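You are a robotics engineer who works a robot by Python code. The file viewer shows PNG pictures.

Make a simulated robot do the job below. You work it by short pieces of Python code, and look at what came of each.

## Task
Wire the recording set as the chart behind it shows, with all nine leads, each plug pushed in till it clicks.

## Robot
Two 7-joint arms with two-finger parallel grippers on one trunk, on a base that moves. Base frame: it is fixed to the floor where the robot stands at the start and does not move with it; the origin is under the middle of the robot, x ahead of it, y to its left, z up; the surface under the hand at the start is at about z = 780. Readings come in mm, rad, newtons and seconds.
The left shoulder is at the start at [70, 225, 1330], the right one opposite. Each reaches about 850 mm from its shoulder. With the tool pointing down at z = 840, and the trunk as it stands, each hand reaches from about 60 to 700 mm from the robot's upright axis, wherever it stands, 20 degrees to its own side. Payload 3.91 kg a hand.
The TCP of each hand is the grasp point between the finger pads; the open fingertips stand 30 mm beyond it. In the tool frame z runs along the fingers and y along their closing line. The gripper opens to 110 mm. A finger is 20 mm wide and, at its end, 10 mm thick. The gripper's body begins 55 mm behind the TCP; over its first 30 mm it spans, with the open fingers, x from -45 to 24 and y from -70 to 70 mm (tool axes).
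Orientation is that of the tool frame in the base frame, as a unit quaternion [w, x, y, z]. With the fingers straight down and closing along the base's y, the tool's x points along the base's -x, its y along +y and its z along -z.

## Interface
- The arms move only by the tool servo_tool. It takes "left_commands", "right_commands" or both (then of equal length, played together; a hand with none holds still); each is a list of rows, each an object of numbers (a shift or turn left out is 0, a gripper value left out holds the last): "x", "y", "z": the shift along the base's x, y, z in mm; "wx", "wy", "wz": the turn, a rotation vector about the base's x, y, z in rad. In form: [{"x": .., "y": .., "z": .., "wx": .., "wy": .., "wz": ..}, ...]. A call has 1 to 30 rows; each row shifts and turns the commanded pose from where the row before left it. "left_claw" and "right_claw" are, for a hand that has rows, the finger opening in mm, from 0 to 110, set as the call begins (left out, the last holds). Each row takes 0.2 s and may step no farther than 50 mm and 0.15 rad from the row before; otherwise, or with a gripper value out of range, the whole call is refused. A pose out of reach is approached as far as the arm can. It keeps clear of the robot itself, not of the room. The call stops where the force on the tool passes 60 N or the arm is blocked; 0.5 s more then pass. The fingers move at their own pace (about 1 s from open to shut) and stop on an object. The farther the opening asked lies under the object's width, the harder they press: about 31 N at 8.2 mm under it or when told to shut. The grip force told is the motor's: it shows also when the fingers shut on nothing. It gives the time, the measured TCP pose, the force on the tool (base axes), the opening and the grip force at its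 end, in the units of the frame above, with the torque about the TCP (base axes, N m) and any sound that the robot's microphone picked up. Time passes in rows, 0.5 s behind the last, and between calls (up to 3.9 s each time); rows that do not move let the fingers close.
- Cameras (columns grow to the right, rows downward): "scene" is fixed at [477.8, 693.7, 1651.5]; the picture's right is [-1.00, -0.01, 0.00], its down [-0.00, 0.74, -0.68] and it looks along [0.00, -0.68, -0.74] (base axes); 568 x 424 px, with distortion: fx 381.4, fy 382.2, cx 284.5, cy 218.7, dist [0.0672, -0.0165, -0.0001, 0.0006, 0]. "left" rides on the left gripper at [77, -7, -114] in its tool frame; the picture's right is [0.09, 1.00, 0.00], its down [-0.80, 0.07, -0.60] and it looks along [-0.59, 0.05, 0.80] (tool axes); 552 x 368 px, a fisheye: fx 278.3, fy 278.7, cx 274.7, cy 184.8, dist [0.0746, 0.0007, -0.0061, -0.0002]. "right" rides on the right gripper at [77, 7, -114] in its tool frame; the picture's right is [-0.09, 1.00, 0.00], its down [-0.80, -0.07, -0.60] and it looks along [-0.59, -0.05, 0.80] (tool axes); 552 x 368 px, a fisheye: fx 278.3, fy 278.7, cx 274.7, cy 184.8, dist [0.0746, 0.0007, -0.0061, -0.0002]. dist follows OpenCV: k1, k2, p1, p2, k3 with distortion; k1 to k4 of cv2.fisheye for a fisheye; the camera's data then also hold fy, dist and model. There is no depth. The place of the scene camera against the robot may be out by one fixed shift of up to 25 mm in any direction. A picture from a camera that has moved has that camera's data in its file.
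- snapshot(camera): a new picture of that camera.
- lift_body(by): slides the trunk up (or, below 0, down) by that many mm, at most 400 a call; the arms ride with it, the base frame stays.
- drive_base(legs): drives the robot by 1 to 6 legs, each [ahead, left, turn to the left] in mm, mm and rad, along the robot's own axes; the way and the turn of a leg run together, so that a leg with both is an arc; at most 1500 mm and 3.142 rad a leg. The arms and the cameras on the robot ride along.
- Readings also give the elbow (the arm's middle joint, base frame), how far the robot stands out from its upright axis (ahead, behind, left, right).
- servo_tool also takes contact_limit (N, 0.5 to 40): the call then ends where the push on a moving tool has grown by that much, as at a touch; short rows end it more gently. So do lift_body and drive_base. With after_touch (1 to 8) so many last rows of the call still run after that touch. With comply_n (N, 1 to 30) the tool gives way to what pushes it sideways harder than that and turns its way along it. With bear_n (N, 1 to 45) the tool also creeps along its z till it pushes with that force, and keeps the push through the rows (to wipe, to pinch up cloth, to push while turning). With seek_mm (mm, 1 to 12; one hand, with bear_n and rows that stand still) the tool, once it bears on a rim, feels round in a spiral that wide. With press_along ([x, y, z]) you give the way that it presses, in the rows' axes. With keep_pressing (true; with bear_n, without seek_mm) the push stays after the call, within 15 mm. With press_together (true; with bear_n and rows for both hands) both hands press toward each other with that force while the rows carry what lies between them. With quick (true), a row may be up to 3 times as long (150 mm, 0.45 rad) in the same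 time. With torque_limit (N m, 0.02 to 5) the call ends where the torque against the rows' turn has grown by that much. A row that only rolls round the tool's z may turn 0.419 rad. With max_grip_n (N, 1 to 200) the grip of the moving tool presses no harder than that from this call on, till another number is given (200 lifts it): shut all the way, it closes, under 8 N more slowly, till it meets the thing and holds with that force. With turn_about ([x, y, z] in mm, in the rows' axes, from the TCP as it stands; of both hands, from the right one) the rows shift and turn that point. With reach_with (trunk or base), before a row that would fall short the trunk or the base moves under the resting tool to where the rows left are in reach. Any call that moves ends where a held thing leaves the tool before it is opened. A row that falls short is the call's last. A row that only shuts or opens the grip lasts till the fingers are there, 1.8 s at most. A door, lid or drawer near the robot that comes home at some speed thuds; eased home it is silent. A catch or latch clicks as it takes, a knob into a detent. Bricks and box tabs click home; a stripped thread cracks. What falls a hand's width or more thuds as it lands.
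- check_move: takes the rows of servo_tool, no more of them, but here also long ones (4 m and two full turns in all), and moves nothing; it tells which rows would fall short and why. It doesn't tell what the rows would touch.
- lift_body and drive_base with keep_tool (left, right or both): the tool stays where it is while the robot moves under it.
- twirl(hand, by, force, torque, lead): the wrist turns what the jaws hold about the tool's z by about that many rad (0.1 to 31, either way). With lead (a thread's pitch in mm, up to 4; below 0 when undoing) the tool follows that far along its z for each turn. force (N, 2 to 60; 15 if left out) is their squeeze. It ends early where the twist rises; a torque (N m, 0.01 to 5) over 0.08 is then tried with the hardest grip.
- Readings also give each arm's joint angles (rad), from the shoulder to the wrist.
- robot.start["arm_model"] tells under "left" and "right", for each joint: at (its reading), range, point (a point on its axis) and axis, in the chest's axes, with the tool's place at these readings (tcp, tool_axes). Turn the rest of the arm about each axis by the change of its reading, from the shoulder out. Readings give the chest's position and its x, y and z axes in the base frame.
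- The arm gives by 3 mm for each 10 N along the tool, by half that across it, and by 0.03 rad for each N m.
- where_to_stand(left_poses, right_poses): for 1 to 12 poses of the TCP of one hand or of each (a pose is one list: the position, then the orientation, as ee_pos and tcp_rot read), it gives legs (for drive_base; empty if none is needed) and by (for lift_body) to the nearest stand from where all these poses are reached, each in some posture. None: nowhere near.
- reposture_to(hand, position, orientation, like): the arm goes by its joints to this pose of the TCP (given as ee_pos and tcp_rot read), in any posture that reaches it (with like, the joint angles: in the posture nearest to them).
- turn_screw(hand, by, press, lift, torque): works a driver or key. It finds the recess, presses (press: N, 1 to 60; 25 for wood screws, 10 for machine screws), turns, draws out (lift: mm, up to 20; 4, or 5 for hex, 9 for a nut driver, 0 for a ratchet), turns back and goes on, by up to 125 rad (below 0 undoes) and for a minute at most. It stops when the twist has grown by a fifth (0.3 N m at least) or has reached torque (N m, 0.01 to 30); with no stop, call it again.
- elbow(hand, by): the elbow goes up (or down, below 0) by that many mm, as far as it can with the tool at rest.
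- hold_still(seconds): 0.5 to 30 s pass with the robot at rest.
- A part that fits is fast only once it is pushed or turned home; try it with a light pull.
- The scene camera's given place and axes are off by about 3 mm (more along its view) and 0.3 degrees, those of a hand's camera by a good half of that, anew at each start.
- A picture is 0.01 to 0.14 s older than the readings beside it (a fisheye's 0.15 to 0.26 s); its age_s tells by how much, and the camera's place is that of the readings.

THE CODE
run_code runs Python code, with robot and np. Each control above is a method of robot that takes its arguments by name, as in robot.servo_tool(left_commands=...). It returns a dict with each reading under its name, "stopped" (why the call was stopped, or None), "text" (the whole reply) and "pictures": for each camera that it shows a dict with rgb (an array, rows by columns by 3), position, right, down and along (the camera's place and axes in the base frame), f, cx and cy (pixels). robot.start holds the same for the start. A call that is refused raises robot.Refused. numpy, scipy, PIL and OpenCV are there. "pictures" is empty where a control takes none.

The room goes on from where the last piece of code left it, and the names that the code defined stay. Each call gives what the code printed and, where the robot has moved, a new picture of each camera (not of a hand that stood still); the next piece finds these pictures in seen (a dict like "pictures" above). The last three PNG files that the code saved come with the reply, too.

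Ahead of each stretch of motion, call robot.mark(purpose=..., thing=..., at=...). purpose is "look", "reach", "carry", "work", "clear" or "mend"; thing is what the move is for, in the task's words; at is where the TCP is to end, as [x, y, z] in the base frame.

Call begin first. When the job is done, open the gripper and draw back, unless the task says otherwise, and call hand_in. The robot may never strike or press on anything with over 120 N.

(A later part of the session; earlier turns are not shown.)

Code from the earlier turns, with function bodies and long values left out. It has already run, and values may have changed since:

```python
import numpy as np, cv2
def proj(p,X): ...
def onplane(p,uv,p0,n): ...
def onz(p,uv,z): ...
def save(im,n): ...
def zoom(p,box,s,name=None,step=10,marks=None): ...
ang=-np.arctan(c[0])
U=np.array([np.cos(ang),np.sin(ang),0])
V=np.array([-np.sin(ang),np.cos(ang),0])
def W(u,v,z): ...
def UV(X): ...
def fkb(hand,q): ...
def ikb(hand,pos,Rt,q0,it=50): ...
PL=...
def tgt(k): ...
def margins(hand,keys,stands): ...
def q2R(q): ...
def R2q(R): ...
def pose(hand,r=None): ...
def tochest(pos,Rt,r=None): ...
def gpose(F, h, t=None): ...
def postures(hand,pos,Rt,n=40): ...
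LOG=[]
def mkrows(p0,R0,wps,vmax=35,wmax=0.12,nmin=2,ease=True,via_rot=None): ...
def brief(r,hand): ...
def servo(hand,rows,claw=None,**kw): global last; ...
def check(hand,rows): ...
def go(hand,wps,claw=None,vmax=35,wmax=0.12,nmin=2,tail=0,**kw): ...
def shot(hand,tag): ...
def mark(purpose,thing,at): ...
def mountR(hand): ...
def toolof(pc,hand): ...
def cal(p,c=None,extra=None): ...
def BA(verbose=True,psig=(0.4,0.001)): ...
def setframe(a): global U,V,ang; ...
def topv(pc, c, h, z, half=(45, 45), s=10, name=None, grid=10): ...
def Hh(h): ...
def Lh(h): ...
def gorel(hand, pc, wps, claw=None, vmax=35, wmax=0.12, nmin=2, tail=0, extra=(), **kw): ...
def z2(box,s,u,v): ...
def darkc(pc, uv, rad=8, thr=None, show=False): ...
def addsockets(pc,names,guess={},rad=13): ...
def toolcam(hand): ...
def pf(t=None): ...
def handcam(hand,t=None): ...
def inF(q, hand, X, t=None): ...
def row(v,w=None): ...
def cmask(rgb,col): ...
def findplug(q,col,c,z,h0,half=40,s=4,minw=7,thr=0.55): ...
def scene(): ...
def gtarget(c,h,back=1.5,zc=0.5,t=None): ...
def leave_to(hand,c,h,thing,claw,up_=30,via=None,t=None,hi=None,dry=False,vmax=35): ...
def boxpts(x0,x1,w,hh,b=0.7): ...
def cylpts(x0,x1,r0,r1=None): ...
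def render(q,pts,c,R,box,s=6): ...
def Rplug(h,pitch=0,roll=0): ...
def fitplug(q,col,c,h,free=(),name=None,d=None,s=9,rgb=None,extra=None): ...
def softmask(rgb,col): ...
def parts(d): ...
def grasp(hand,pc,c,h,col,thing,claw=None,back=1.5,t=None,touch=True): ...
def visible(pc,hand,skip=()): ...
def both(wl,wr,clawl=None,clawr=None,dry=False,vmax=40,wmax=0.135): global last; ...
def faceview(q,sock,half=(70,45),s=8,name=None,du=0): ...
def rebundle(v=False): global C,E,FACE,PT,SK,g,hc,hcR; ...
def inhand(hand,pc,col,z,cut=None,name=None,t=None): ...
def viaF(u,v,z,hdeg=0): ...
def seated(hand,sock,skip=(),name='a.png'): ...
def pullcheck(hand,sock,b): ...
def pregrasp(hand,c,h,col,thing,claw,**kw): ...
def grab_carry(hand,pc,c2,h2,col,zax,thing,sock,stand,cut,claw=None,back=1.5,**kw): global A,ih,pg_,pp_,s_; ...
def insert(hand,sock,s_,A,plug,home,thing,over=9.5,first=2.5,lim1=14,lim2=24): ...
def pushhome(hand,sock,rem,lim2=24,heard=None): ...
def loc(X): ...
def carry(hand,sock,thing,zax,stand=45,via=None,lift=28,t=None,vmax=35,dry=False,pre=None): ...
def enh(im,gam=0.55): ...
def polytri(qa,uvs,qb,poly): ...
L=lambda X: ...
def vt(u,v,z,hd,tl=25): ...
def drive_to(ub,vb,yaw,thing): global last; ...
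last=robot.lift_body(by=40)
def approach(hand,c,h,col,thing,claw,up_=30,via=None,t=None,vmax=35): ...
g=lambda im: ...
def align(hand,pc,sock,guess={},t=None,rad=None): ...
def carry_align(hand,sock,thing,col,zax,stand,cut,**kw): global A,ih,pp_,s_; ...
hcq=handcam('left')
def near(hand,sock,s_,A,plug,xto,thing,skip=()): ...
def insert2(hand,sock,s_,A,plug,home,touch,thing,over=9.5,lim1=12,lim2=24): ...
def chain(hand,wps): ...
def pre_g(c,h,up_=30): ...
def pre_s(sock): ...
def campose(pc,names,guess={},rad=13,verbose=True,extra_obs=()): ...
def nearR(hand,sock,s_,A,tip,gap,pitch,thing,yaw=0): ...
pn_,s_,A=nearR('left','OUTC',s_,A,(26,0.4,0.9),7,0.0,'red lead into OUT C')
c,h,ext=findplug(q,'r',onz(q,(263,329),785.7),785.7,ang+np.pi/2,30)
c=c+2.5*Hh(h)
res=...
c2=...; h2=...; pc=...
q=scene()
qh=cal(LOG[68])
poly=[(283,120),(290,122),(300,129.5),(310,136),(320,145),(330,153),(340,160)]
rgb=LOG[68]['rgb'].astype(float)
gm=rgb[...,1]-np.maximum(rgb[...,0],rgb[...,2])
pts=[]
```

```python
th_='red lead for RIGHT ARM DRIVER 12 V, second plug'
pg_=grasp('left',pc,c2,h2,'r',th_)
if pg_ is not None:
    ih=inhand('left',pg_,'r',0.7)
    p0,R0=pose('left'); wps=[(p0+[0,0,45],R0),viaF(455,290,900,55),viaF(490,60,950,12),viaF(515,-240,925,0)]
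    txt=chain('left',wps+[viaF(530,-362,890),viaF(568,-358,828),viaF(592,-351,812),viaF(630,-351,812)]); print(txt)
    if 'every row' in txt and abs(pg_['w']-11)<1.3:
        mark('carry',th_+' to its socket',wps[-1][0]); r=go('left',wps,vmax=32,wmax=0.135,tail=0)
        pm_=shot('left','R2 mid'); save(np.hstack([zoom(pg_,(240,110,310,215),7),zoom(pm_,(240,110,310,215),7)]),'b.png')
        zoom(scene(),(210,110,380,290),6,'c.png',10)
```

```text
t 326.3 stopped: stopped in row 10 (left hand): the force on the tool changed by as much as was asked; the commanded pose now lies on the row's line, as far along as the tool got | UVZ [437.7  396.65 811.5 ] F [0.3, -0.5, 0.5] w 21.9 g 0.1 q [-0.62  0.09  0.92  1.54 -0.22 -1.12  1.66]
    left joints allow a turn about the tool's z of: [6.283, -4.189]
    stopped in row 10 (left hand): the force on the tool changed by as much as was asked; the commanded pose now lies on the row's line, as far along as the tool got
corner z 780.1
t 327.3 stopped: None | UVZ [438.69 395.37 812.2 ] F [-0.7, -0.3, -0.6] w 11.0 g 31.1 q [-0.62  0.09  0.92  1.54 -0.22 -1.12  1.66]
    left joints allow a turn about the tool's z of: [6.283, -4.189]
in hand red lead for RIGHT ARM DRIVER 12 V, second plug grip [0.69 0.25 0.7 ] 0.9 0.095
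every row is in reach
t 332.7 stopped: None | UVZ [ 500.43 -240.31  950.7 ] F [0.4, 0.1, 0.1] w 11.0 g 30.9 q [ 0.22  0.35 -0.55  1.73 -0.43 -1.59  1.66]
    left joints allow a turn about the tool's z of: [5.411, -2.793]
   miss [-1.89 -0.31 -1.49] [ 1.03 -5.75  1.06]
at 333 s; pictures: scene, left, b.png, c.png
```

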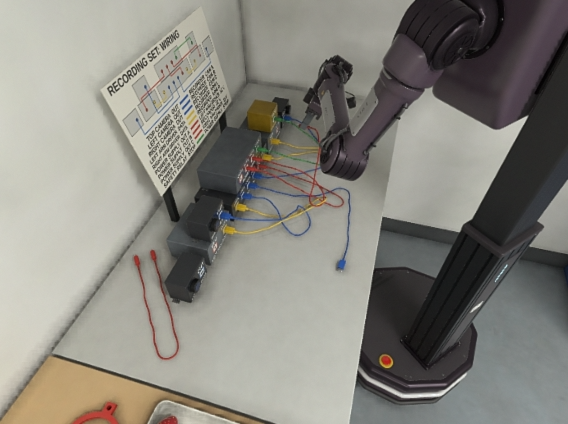

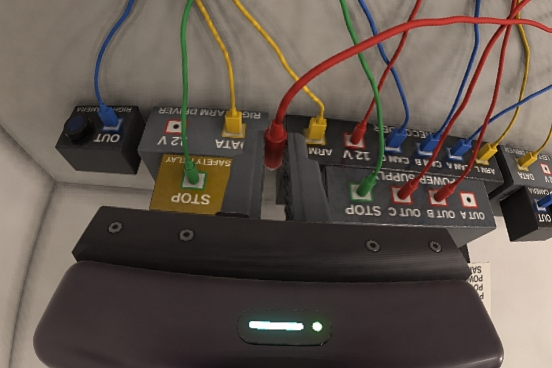

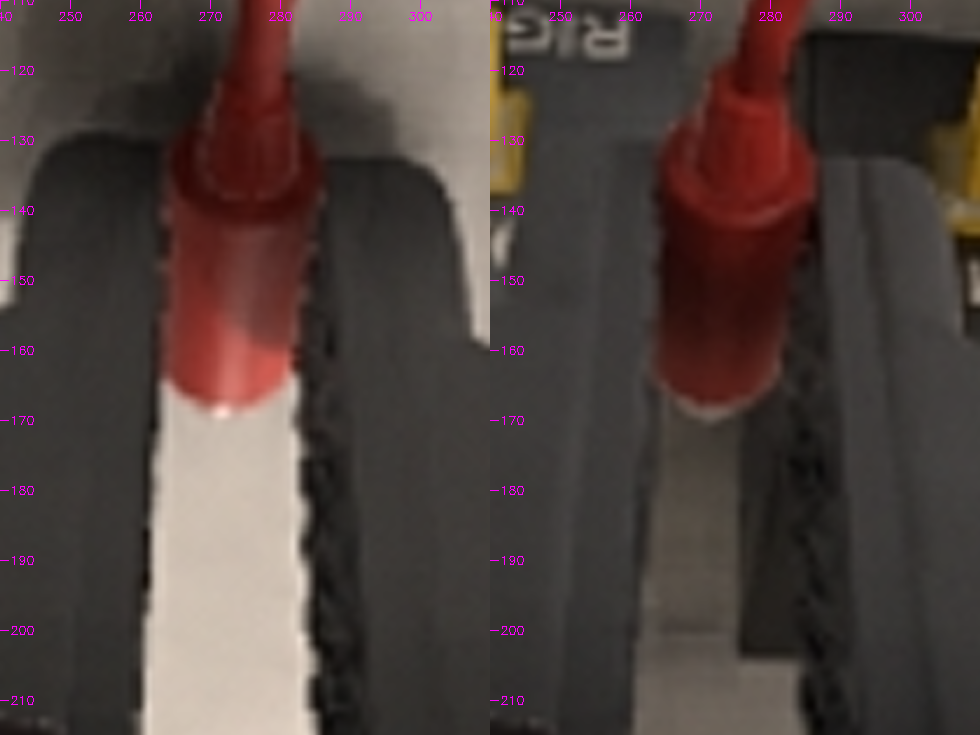

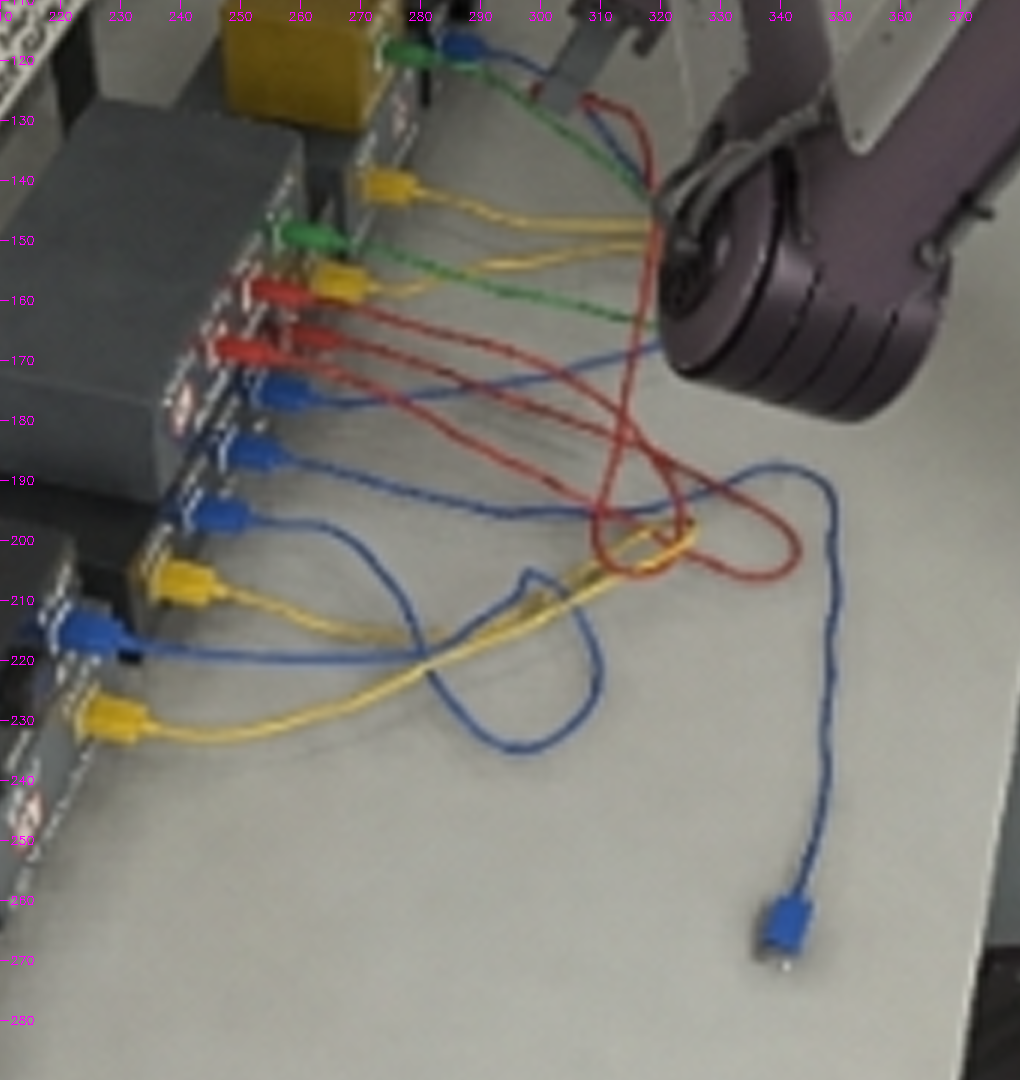

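```python
rgb=pm_['rgb'].astype(float); gm=rgb[...,1]-np.maximum(rgb[...,0],rgb[...,2]); pts=[]
for v in range(5,160,22):
    r_=gm[v,160:215]; w=np.clip(r_-r_.max()*0.5,0,None); pts.append((round(160+(w*(np.arange(55)+.5)).sum()/w.sum(),1),v+.5))
X=polytri(cal(pm_),pts,q,[(280,119.5)]+poly)
zoom(pm_,(60,0,300,220),4,'b.png',20)
```

```text
(np.float64(188.6), 5.5) [ 483.54 -310.39  821.58] err 0.2 at [314.67 140.21]
(np.float64(183.6), 27.5) [ 498.02 -314.1   829.6 ] err 0.2 at [311.16 137.04]
(np.float64(184.0), 49.5) [ 512.21 -313.55  838.66] err 0.1 at [307.64 134.46]
(np.float64(185.0), 71.5) [ 527.16 -312.93  847.33] err 0.1 at [303.42 131.72]
(np.float64(185.3), 93.5) [ 543.56 -313.48  855.43] err 0.1 at [299.2 128.9]
(np.float64(183.8), 115.5) [ 560.83 -315.82  864.23] err 0.1 at [294.62 125.47]
(np.float64(183.9), 137.5) [ 578.06 -316.68  874.57] err 0.1 at [290.05 122.04]
(np.float64(187.6), 159.5) [ 609.81 -318.7   877.01] err 0.0 at [281.58 119.76]
at 333 s; pictures: b.png
```

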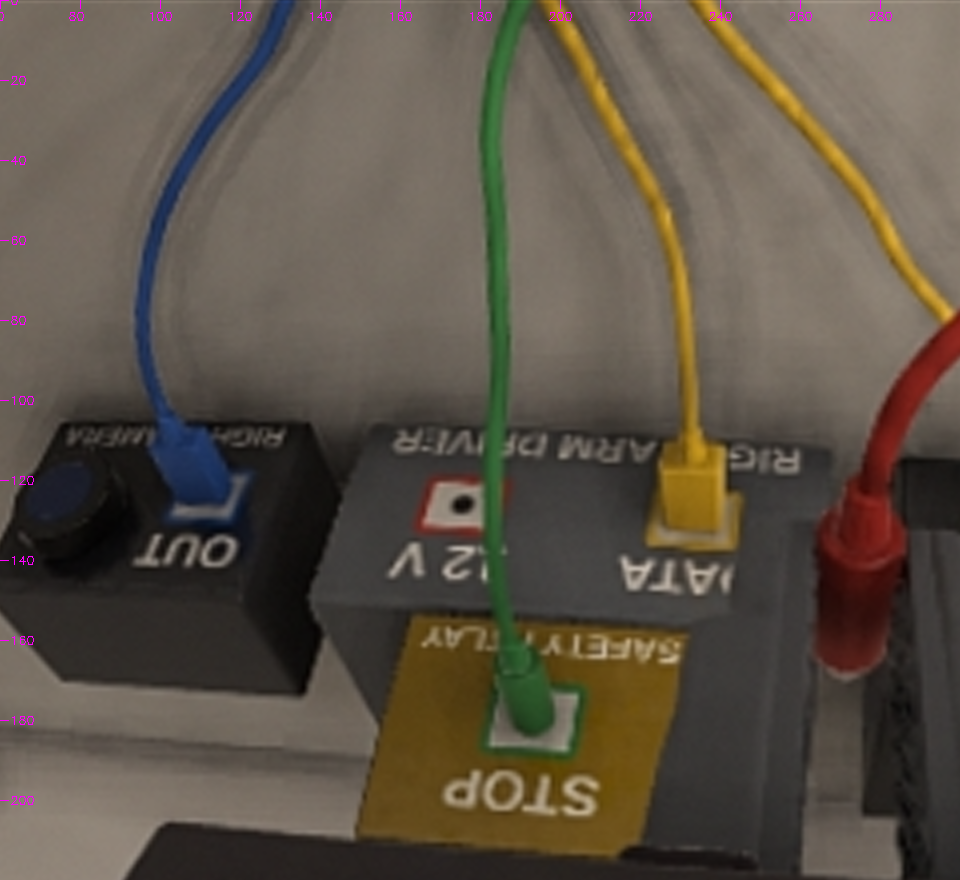

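```python
carry_align('left','RD12','red lead, second plug','r',0.7,46,169,pre=[viaF(525,-325,900),viaF(545,-356,858)])
```

```text
8 every row is in reach
t 335.4 stopped: None | UVZ [ 579.47 -350.65  840.1 ] F [-0.3, 0.8, -0.1] w 11.0 g 31.3 q [ 0.7   0.07 -0.83  0.72 -0.23 -1.09  1.6 ]
    left joints allow a turn about the tool's z of: [6.283, -2.269]
   miss [-0.18  0.36  0.51] [-4.71  3.38 -4.49]
no sockets seen
socket in F [45.63  0.72 -0.13] direct [45.63  0.87 -0.11] False U in F [100.     0.22   0.1 ] Z in F [ -0.1  -0.5 100. ]
in hand RD12 pre [0.52 0.46 0.7 ] 0.1 0.113
at 335 s; pictures: scene, left, b.png
```

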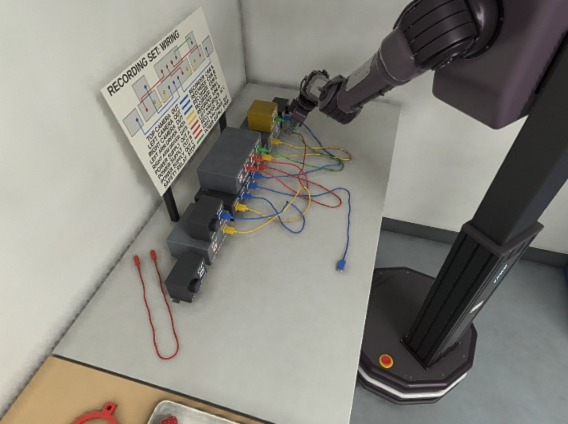

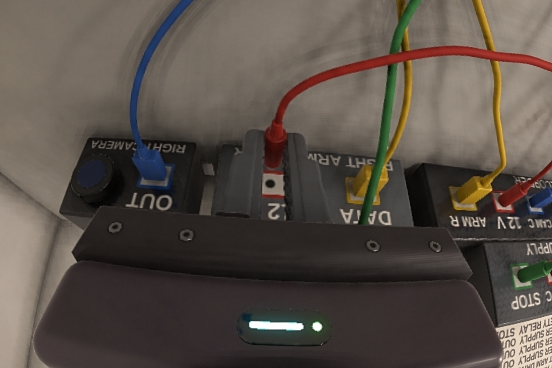

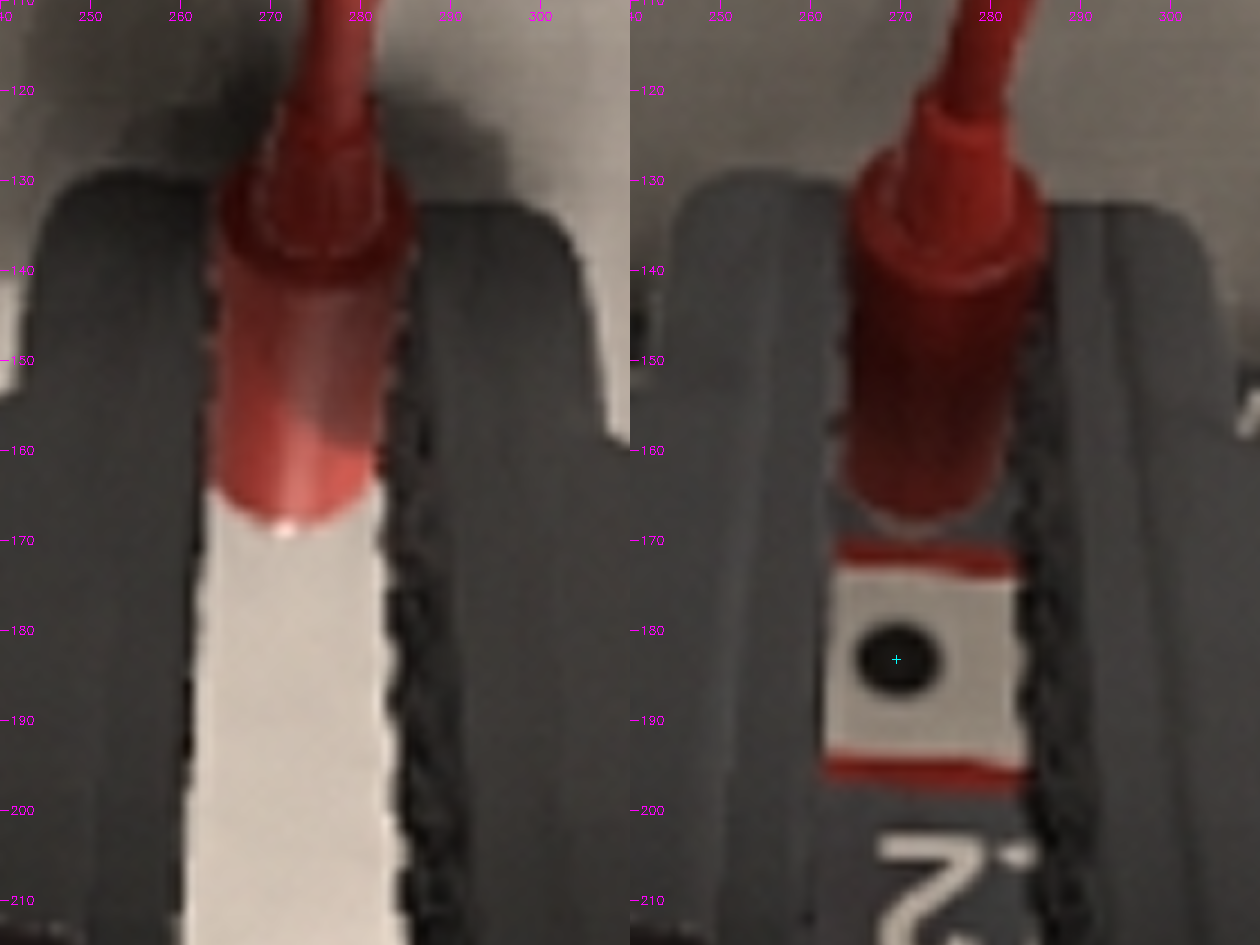

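```python
print(check('left',[row(20*U),row(24*U)]))
pn_,s_,A=nearR('left','RD12',s_,A,(23.5,0.5,0.7),8,0.0,'red lead into RIGHT ARM DRIVER 12 V')
```

```text
every row is in reach
to go [14.13  0.32 -0.83]
t 336.3 stopped: None | UVZ [ 594.19 -350.08  840.5 ] F [-0.1, 0.0, 0.2] w 11.0 g 31.0 q [ 0.73  0.05 -0.81  0.64 -0.23 -1.05  1.58]
    left joints allow a turn about the tool's z of: [5.585, -2.443]
no sockets seen
socket in F [31.03  0.05  0.24] direct [31.03  0.08  1.85] 68.6875 False aim [31.03  0.52  0.71] U in F [100.     0.22   0.08]
at 336 s; pictures: scene, left, b.png
```

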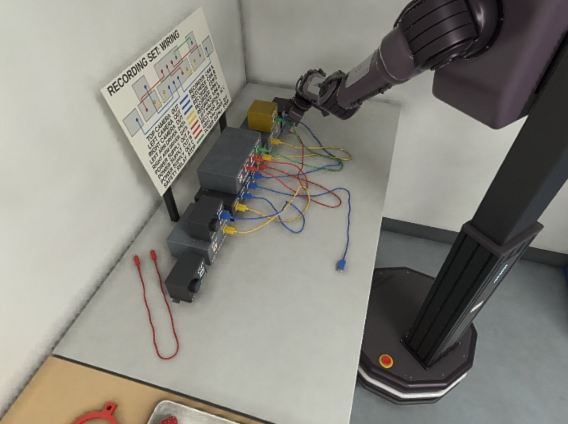

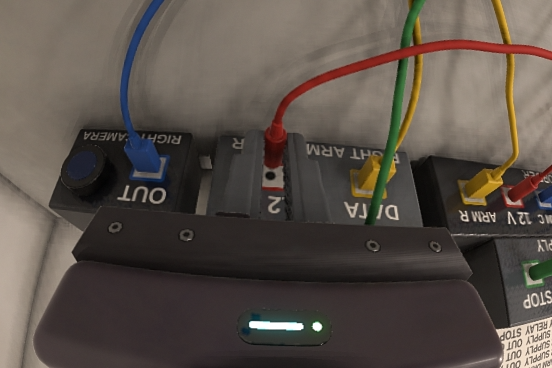

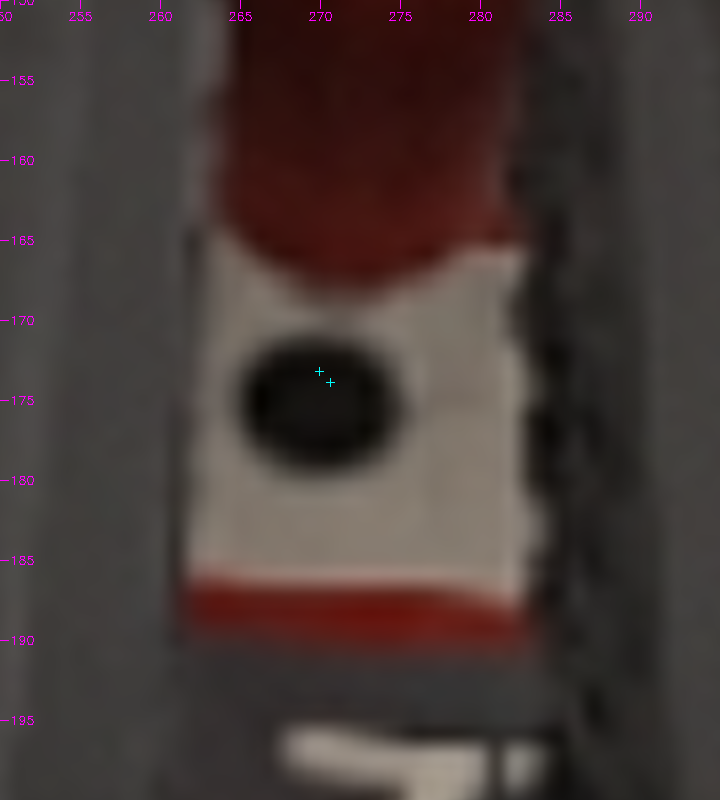

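```python
ok=insert2('left','RD12',np.array([32,0.1,1.25]),A,(0.5,0.7),14.7,23.5,'red lead into RIGHT ARM DRIVER 12 V',lim1=12); print(ok)
ps=seated('left','RD12',name='b.png')
```

```text
to go [17.3  -0.44  0.54]
t 337.6 stopped: None | UVZ [ 605.86 -349.45  841.1 ] F [-6.0, 4.1, -0.6] w 11.0 g 30.6 q [ 0.77  0.03 -0.79  0.56 -0.24 -1.01  1.55]
    left joints allow a turn about the tool's z of: [5.236, -2.618]
moved [11.68  0.63  0.6 ] force [-6.9   2.29 -0.6 ]
t 338.8 stopped: None | UVZ [ 612.43 -351.32  840.6 ] F [-19.2, 9.5, 2.7] w 11.0 g 31.8 q [ 0.81  0.   -0.77  0.46 -0.24 -0.98  1.52]
    left joints allow a turn about the tool's z of: [4.887, -2.443]
    heard: snap
moved [ 6.57 -1.87 -0.5 ] force [-21.07   3.86   2.7 ] heard snap
t 339.9 stopped: None | UVZ [ 611.96 -351.14  840.1 ] F [0.3, 0.1, -0.1] w 11.0 g 30.7 q [ 0.78  0.03 -0.79  0.54 -0.23 -1.    1.54]
    left joints allow a turn about the tool's z of: [5.061, -2.618]
pull 11.5 moved [-0.47  0.18 -0.5 ] force [ 0.26  0.18 -0.1 ] None
t 340.6 stopped: None | UVZ [ 611.48 -349.82  839.3 ] F [5.5, -2.8, -1.4] w 11.0 g 31.0 q [ 0.77  0.04 -0.8   0.56 -0.22 -1.01  1.55]
    left joints allow a turn about the tool's z of: [5.236, -2.618]
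pull 2.2 moved [-0.95  1.5  -1.3 ] force [ 6.06 -1.18 -1.4 ] None
True
no sockets seen
seated socket in F [13.95 -0.18  0.58]
at 341 s; pictures: scene, left, b.png
```

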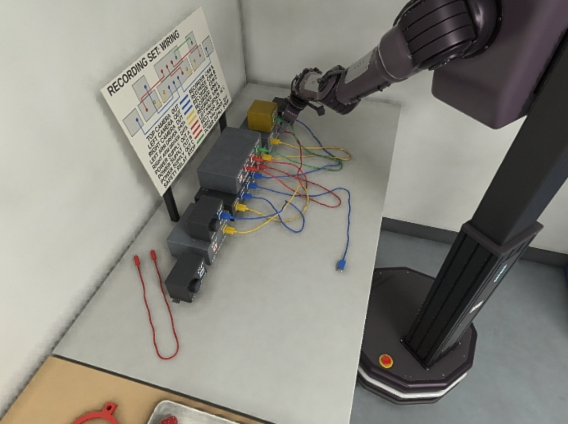

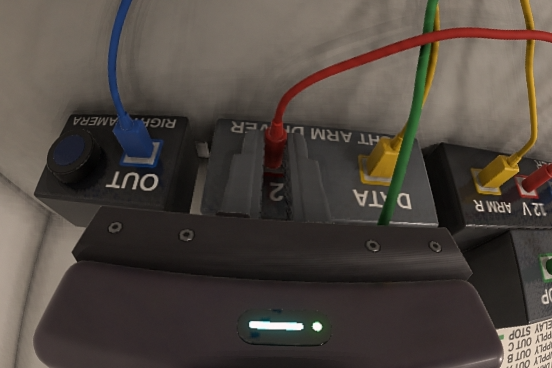

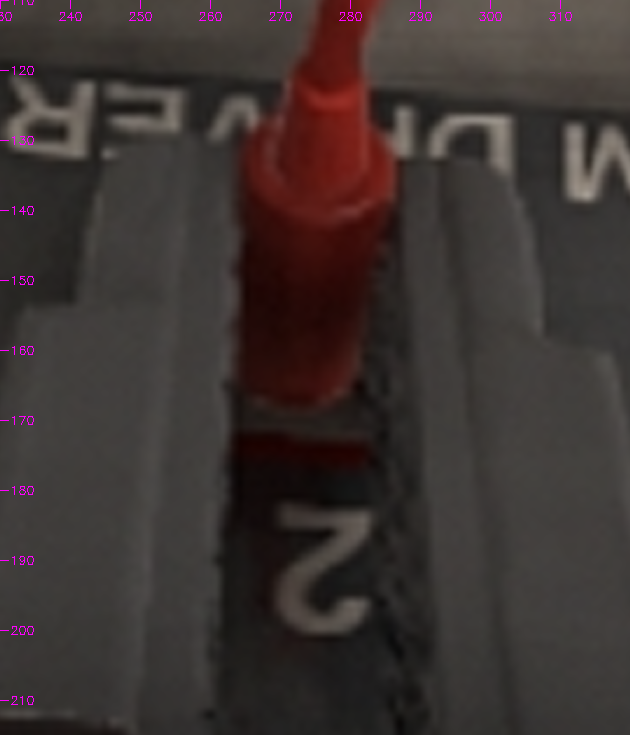

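```python
q=scene()
cb,hb,ext=findplug(q,'b',W(294,167,784.5),784.5,ang+np.radians(85),25,minw=9); cb,hb,_,_,e=fitplug(q,'b',cb,hb); print(UV(cb),np.degrees(hb-ang),e)
vb=[viaF(560,-352,893),viaF(500,-200,935,8),viaF(420,30,900,45),viaF(335,130,858,80)]
print(chain('left',[viaF(608,-351,838)]+vb+pre_g(cb,hb)+[viaF(440,250,845,35)]+pre_s('LCAM')))
res=pregrasp('left',cb,hb,'b','blue lead for LEFT CAMERA, second plug',24,via=vb)
if res: pc,c2,h2=res
```

```text
[294.35 165.1  784.5 ] 84.30196652951858 0.11194348597957045
every row is in reach
22 every row is in reach
t 342.3 stopped: None | UVZ [ 611.55 -349.7   839.7 ] F [-0.4, -0.5, 0.0] w 23.9 g 0.0 q [ 0.77  0.03 -0.8   0.55 -0.22 -1.01  1.54]
    left joints allow a turn about the tool's z of: [5.061, -2.618]
t 347.8 stopped: None | UVZ [288.64 137.14 839.1 ] F [-0.9, 0.4, -0.1] w 23.9 g 0.1 q [-0.94  0.61 -0.29  2.09  0.31 -1.42  2.51]
    left joints allow a turn about the tool's z of: [6.283, -2.094]
   miss [-3.05 -1.24 -0.  ] [-6.6   1.07 -2.71]
fit 1.0 1.0 1.4 26.7 16.5 0.059
at 348 s; pictures: scene, left, a.png
```

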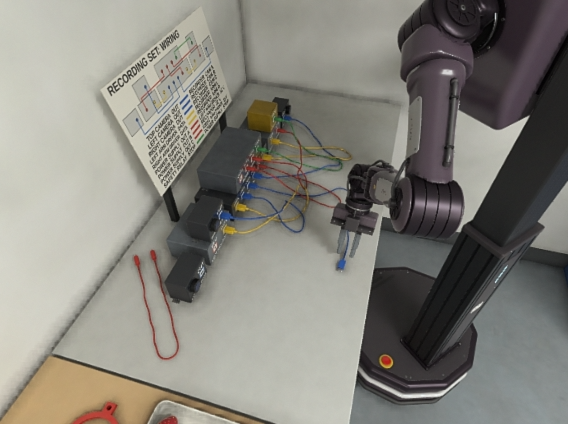

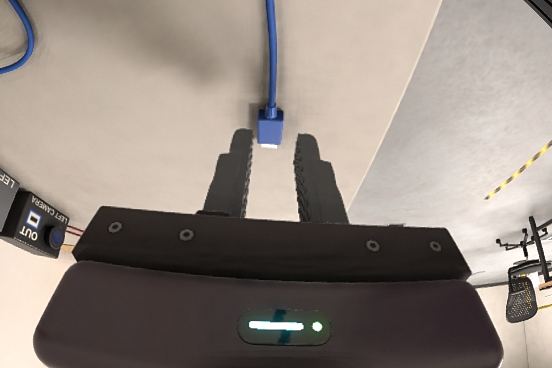

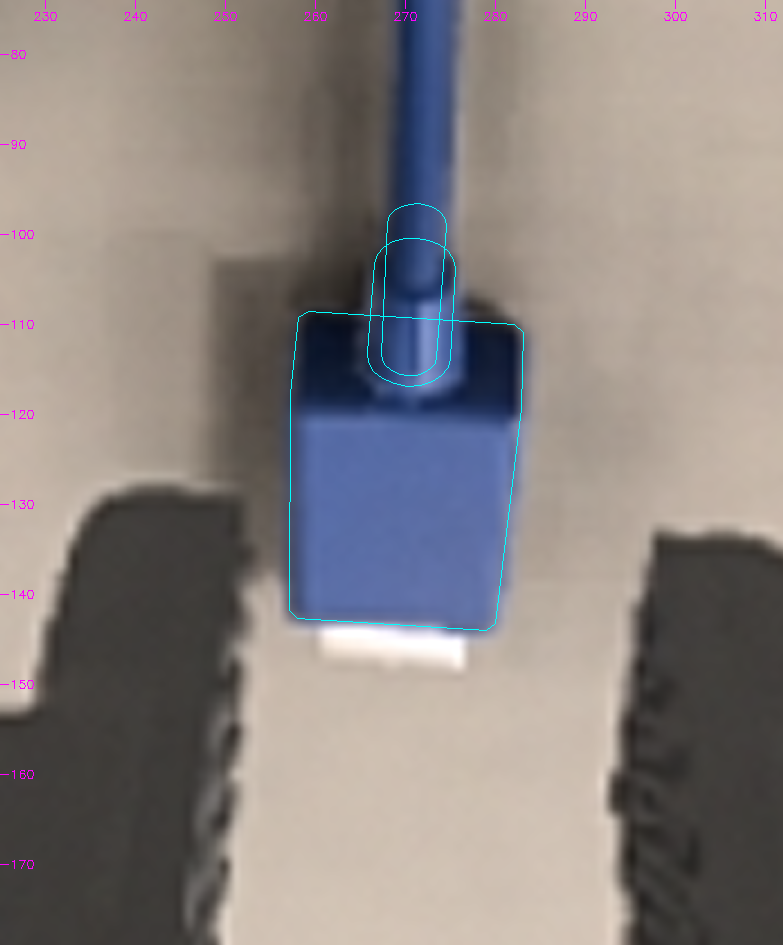

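```python
grab_carry('left',pc,c2,h2,'b',-0.4,'blue lead for LEFT CAMERA, second plug','LCAM',44,166,lift=30,via=[viaF(420,290,835,30)])
```

```text
t 350.5 stopped: stopped in row 10 (left hand): the force on the tool changed by as much as was asked; the commanded pose now lies on the row's line, as far along as the tool got | UVZ [294.1  153.68 810.9 ] F [0.0, -1.0, 0.3] w 23.9 g 0.0 q [-0.93  0.51 -0.21  1.98  0.28 -1.36  2.44]
    left joints allow a turn about the tool's z of: [6.283, -1.92]
    stopped in row 10 (left hand): the force on the tool changed by as much as was asked; the commanded pose now lies on the row's line, as far along as the tool got
corner z 779.5
t 351.2 stopped: None | UVZ [294.08 152.32 811.5 ] F [0.0, 0.0, 0.9] w 15.8 g 31.4 q [-0.93  0.51 -0.22  1.98  0.28 -1.36  2.45]
    left joints allow a turn about the tool's z of: [6.283, -1.92]
in hand blue lead for LEFT CAMERA, second plug grip [ 1.16 -0.2  -0.4 ] -1.0 0.162
15 every row is in reach
t 355.2 stopped: None | UVZ [580.63 314.96 841.9 ] F [-0.5, -0.3, 0.0] w 15.8 g 31.5 q [-0.67  0.43  0.82  1.43 -0.72 -0.51  0.9 ]
    left joints allow a turn about the tool's z of: [4.538, -5.934]
   miss [-1.13  2.5   1.21] [-4.32  7.7   5.76]
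n 1 adj [-0.65 -0.16 -0.31  0.32 -1.51  0.08] res 0.03336855067141187
socket in F [45.26 -0.8  -1.03] direct [45.26 -0.95 -1.04] False U in F [100.    -0.41   0.45] Z in F [ -0.45  -0.81 100.  ]
in hand LCAM pre [ 1.57  0.18 -0.4 ] 0.2 0.073
at 355 s; pictures: scene, left, b.png
```

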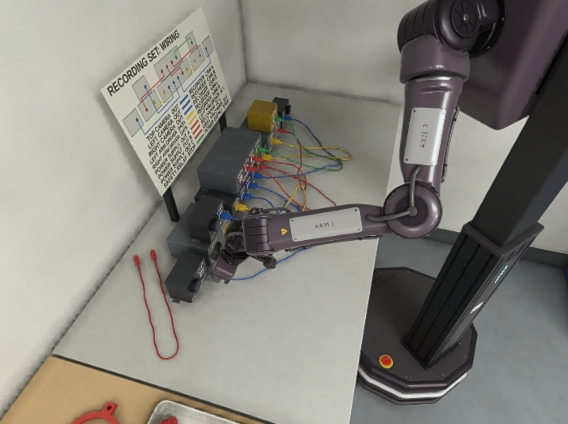

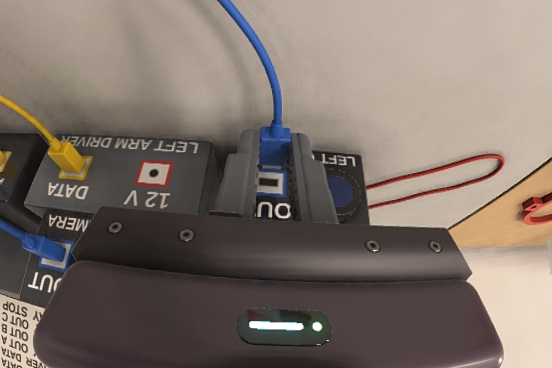

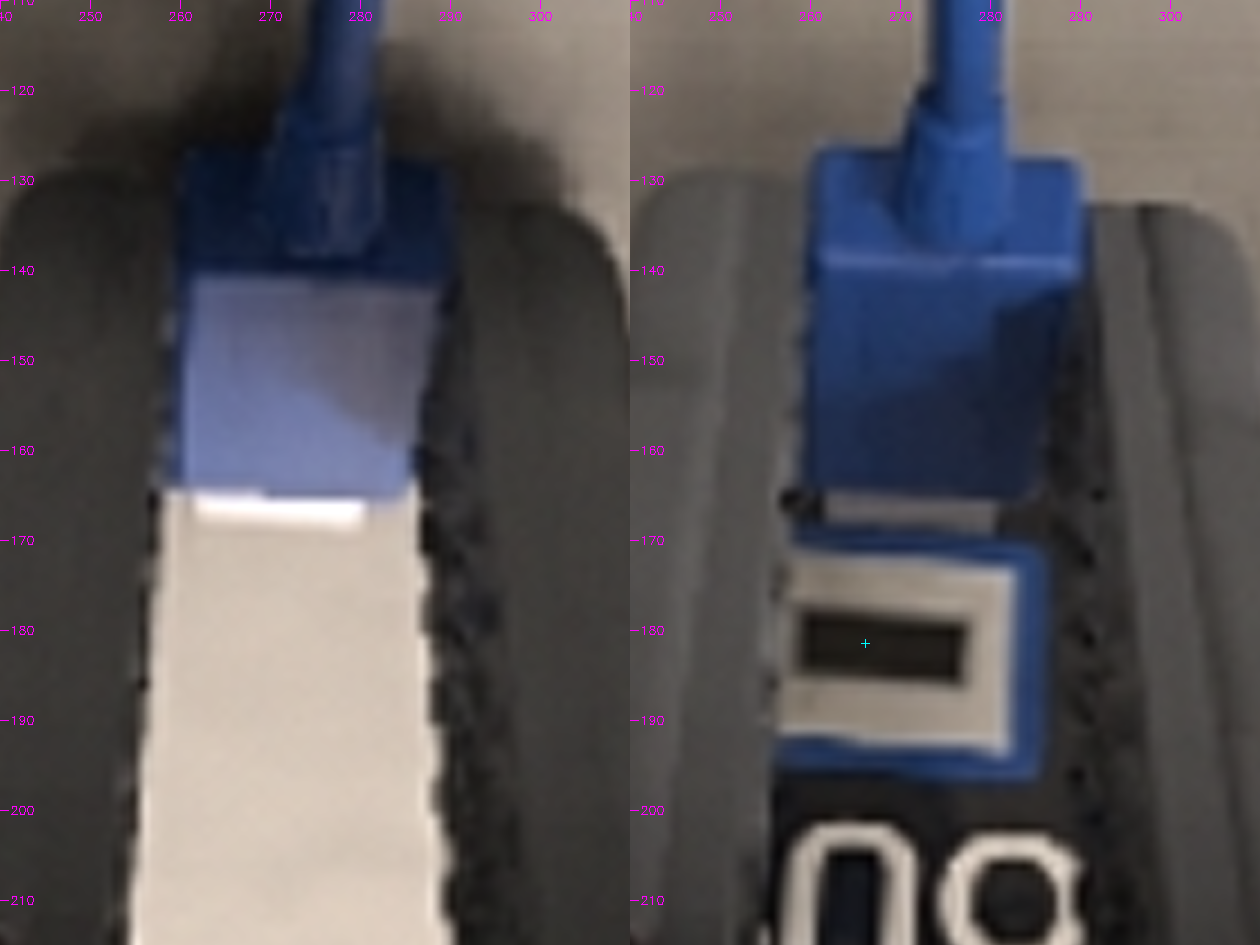

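```python
pn_,s_,A=near('left','LCAM',s_,A,(0.3,-0.4),31,'blue lead into LEFT CAMERA OUT')
cdk,a_,tch=darkc(pn_,proj(hcq,s_),12); print(cdk,a_,tch,onplane(hcq,cdk,s_,A@U))
```

```text
to go [14.26 -1.19 -0.7 ]
t 357.0 stopped: None | UVZ [595.27 312.49 841.4 ] F [0.7, 0.4, 0.4] w 15.8 g 30.8 q [-0.63  0.46  0.81  1.4  -0.73 -0.52  0.9 ]
    left joints allow a turn about the tool's z of: [4.712, -5.934]
n 1 adj [-0.91  0.32 -0.4  -0.51 -1.95 -0.41] res 0.043358545849685015
socket in F [31.23  1.24 -1.07]
[271.74 172.04] 162.234375 False [31.23  1.23 -0.9 ]
at 357 s; pictures: scene, left, b.png
```

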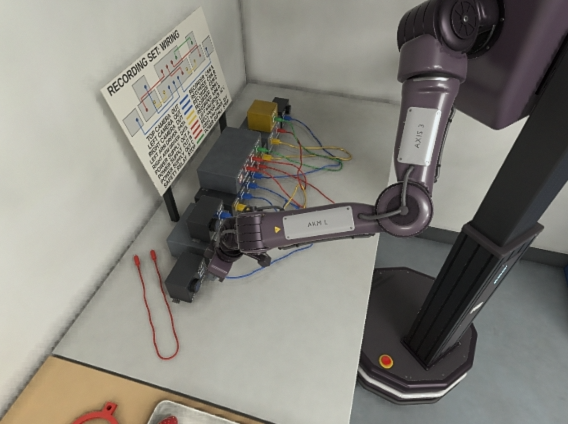

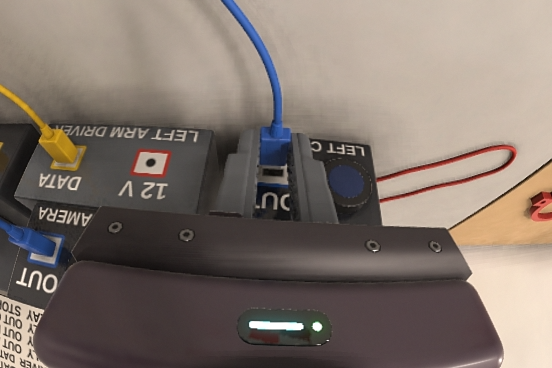

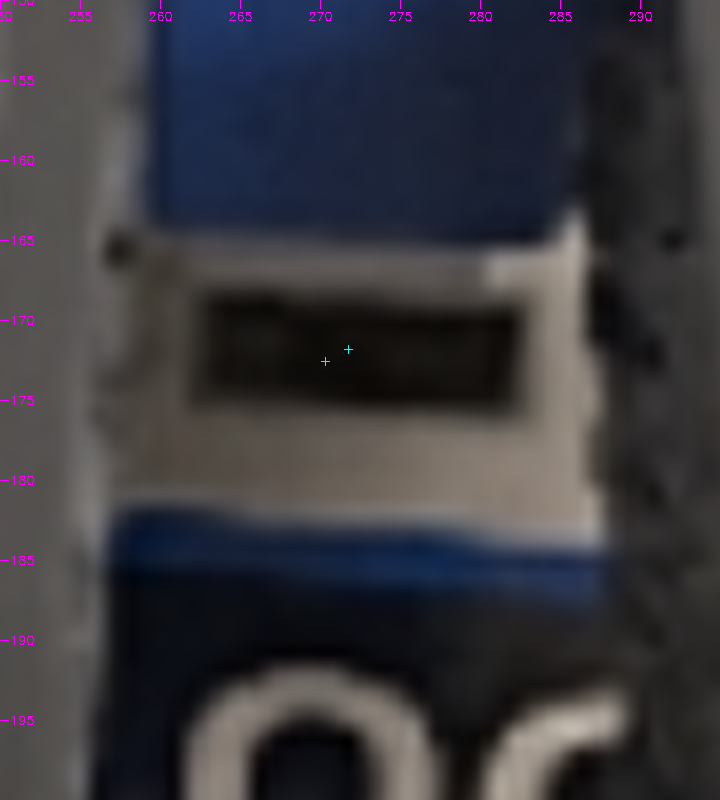

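```python
ok=insert2('left','LCAM',np.array([31.2,1.35,-0.9]),A,(0.3,-0.4),15.1,23.5,'blue lead into LEFT CAMERA OUT',lim1=14); print(ok)
ps=seated('left','LCAM',name='b.png')
```

```text
to go [16.09  1.17 -0.58]
t 358.3 stopped: None | UVZ [606.   313.89 840.9 ] F [-6.2, 2.0, 2.4] w 15.8 g 31.2 q [-0.6   0.49  0.8   1.35 -0.73 -0.52  0.9 ]
    left joints allow a turn about the tool's z of: [4.887, -5.934]
moved [10.73  1.4  -0.5 ] force [-6.51  0.22  2.4 ]
t 359.6 stopped: None | UVZ [611.29 314.67 840.5 ] F [-13.1, 4.4, 6.7] w 15.8 g 30.9 q [-0.57  0.52  0.79  1.31 -0.75 -0.53  0.89]
    left joints allow a turn about the tool's z of: [5.061, -5.934]
    heard: snap
moved [ 5.29  0.78 -0.4 ] force [-13.8    0.63   6.7 ] heard snap
t 360.6 stopped: None | UVZ [611.   314.59 840.2 ] F [-3.3, 2.6, 2.3] w 15.8 g 30.6 q [-0.59  0.51  0.79  1.33 -0.73 -0.52  0.89]
    left joints allow a turn about the tool's z of: [4.887, -5.934]
pull 8.2 moved [-0.29 -0.08 -0.3 ] force [-3.89  1.59  2.3 ] None
t 361.3 stopped: None | UVZ [610.9  314.56 840.1 ] F [2.5, 2.3, 1.7] w 15.8 g 31.3 q [-0.59  0.5   0.79  1.34 -0.73 -0.52  0.89]
    left joints allow a turn about the tool's z of: [4.887, -5.934]
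pull 4 moved [-0.38 -0.11 -0.4 ] force [1.77 2.9  1.7 ] None
False
n 1 adj [-0.49 -0.31 -0.29  0.57 -1.04  0.15] res 0.022546694078357632
seated socket in F [15.82 -0.09 -0.61]
at 361 s; pictures: scene, left, b.png
```

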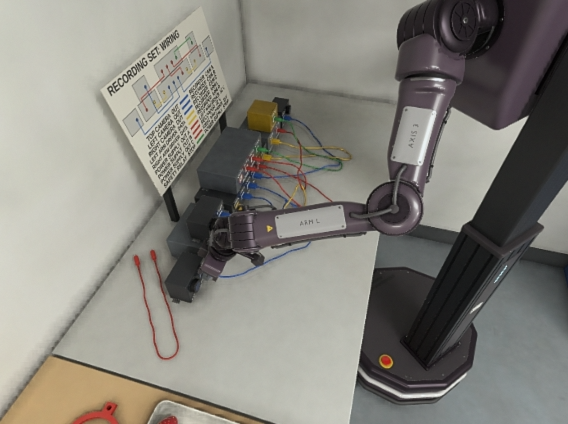

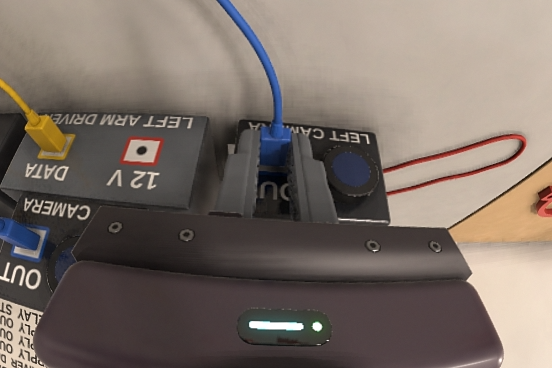

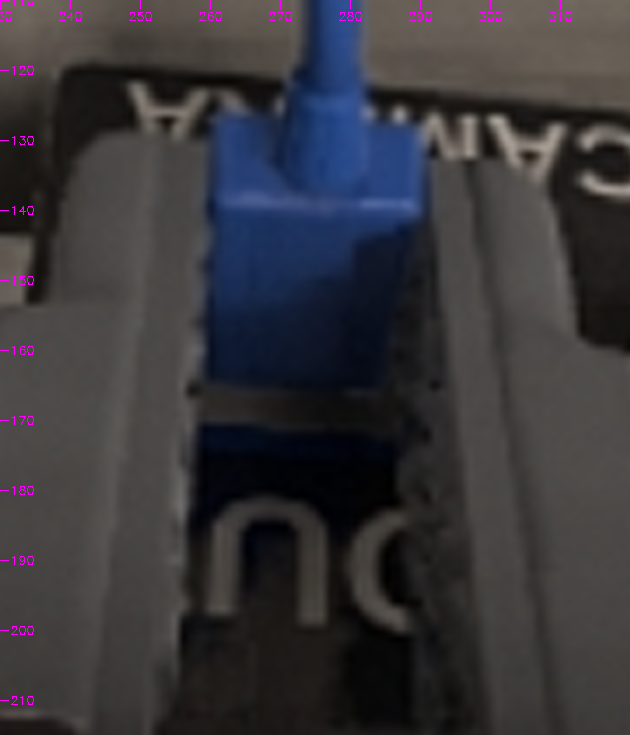

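```python
print(pullcheck('left','LCAM',2.8))
q=scene()
r1=[]
for nm in('R1a','R1b'):
    u,v,hh=PL[nm]; c,h,ext=findplug(q,'r',W(u,v,785.7),785.7,ang+np.radians(hh),22); print(nm,UV(c),np.degrees(h-ang),np.round(ext,1)); r1.append((c+2.5*Hh(h),h))
zoom(q,(90,130,260,370),4.5,'b.png',10)
```

```text
t 362.0 stopped: None | UVZ [610.04 314.31 840.2 ] F [7.7, 0.4, -0.6] w 15.8 g 31.1 q [-0.6   0.49  0.79  1.35 -0.72 -0.52  0.89]
    left joints allow a turn about the tool's z of: [4.887, -5.934]
pull 2.8 moved [-0.87 -0.25  0.1 ] force [ 7.29  2.5  -0.6 ] None
True
R1a [839.44 307.72 785.7 ] -43.61236235104528 [-12.8  12.   -5.2   6. ]
R1b [806.41 278.23 785.7 ] -43.74076044277907 [-12.2  11.4  -5.2   6.2]
at 362 s; pictures: scene, b.png
```

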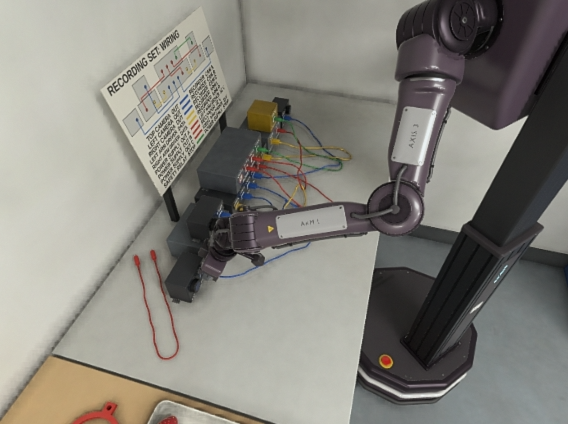

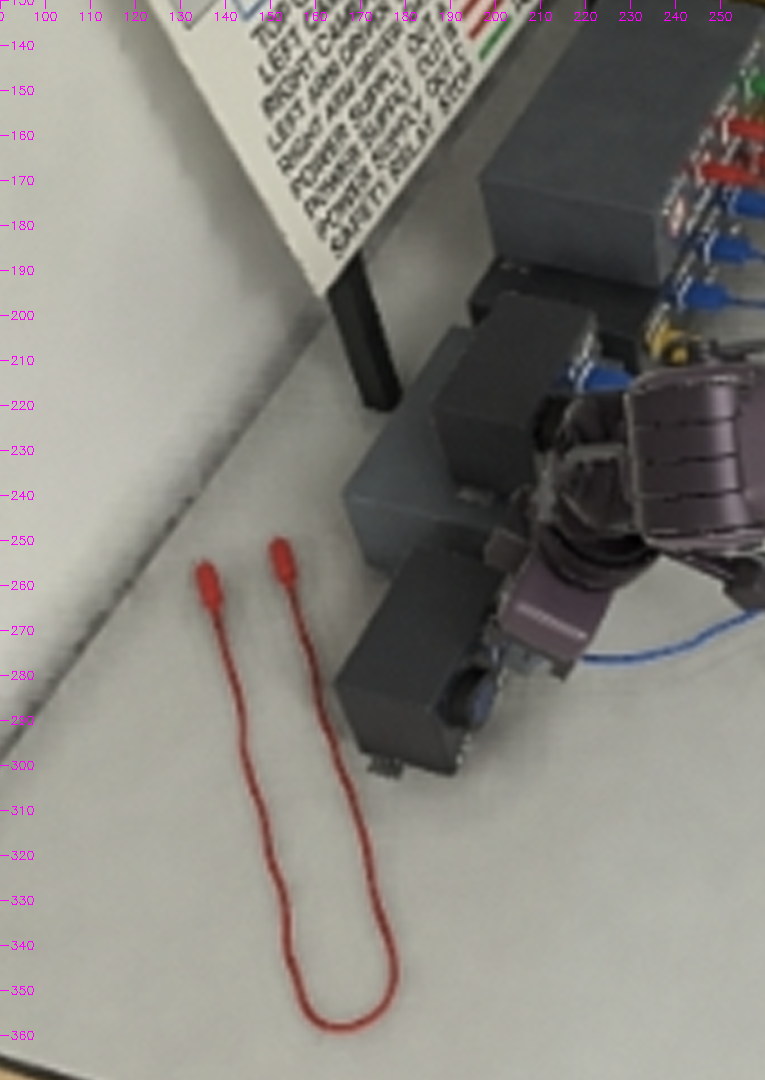

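```python
for nm,uv,z in [('LD rear-left',(166.5,239.5),850),('LD rear-right',(190.5,202.5),850),('TC rear-left',(186,220.5),920),('TC rear-right',(201,195),920),('TC front-right',(222,199),920),('LC rear-left',(164.5,281),850),('LC rear-right',(183,251),850),('LC front-left',(187,286),850),('LC foot rl',(169.5,297),780),('LC foot fl',(191.5,302),780),('LD foot',(171,254),780),('post',(175,220),780),('wall1',(160,201),780),('wall2',(90,298),780),('wall3',(125,249),780)]:
    print(nm,UV(onz(q,uv,z)).round(0))
for v in(130,150,170): print('chart corner',UV(onplane(q,(162,195.5),W(0,v,0),V)).round(0),'top',UV(onplane(q,(100.5,90),W(0,v,0),V)).round(0))
PL['R1a']=(840,307,-44); PL['R1b']=(807,277,-44)
keys=['R1a','LD12','R1b','OUTA']
st=[(ub,vb,yw,cz) for ub in(-10,20,50) for vb in(-37,30,100,170) for yw in(-55,-40,-25) for cz in(1330,1290,1250,1210)]
M=margins('left',keys,st); o=np.argsort(-M.min(1))
for i in o[:25]: print(st[i],M[i].round(2))
print(last['stands out'],last['right_ee_pos'],last['right_elbow'])
```

```text
LD rear-left [754. 267. 850.]
LD rear-right [754. 123. 850.]
TC rear-left [694. 244. 920.]
TC rear-right [697. 149. 920.]
TC front-right [637. 147. 920.]
LC rear-left [696. 385. 850.]
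LC rear-right [694. 290. 850.]
LC front-left [637. 383. 850.]
LC foot rl [698. 388. 780.]
LC foot fl [637. 385. 780.]
LD foot [759. 263. 780.]
post [808. 144. 780.]
wall1 [891.  84. 780.]
wall2 [888. 445. 780.]
wall3 [891. 283. 780.]
chart corner [838. 130. 861.] top [ 909.  130. 1179.]
chart corner [821. 150. 885.] top [ 889.  150. 1192.]
chart corner [804. 170. 908.] top [ 870.  170. 1206.]
(50, 170, -25, 1250) [0.34 0.31 0.59 0.33]
(20, 170, -40, 1250) [0.37 0.28 0.64 0.31]
(50, 170, -40, 1290) [0.44 0.26 0.65 0.38]
(50, 170, -40, 1330) [0.26 0.35 0.53 0.49]
(50, 100, -25, 1250) [0.26 0.3  0.54 0.32]
(50, 170, -55, 1330) [0.47 0.25 0.74 0.33]
(-10, 170, -40, 1210) [0.27 0.3  0.56 0.25]
(-10, 170, -55, 1250) [0.25 0.24 0.63 0.32]
(20, 170, -25, 1210) [0.23 0.32 0.5  0.28]
(20, 170, -55, 1290) [0.39 0.23 0.72 0.32]
(20, 100, -40, 1250) [0.25 0.23 0.55 0.29]
(50, 100, -40, 1290) [0.31 0.22 0.63 0.27]
(20, 170, -40, 1290) [0.22 0.36 0.5  0.41]
(50, 170, -25, 1210) [0.47 0.22 0.63 0.23]
(50, 100, -25, 1210) [0.39 0.22 0.61 0.22]
(50, 100, -55, 1330) [0.32 0.27 0.65 0.2 ]
(20, 170, -40, 1210) [0.5  0.19 0.63 0.21]
(20, 100, -55, 1290) [0.24 0.26 0.63 0.19]
(50, 170, -25, 1290) [0.19 0.4  0.45 0.43]
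(50, 170, -40, 1250) [0.59 0.18 0.61 0.28]
(20, 100, -25, 1210) [0.18 0.27 0.45 0.26]
(-10, 100, -40, 1210) [0.18 0.22 0.46 0.24]
(50, 30, -25, 1210) [0.25 0.18 0.56 0.21]
(20, 170, -55, 1330) [0.17 0.33 0.53 0.4 ]
(-10, 170, -40, 1250) [0.16 0.34 0.43 0.34]
[355.0, 265.0, 695.0, 580.0] [-98.6, -498.3, 971.1] [-409.4, -328.1, 1282.2]
at 362 s; pictures: none, as the robot has not moved
```

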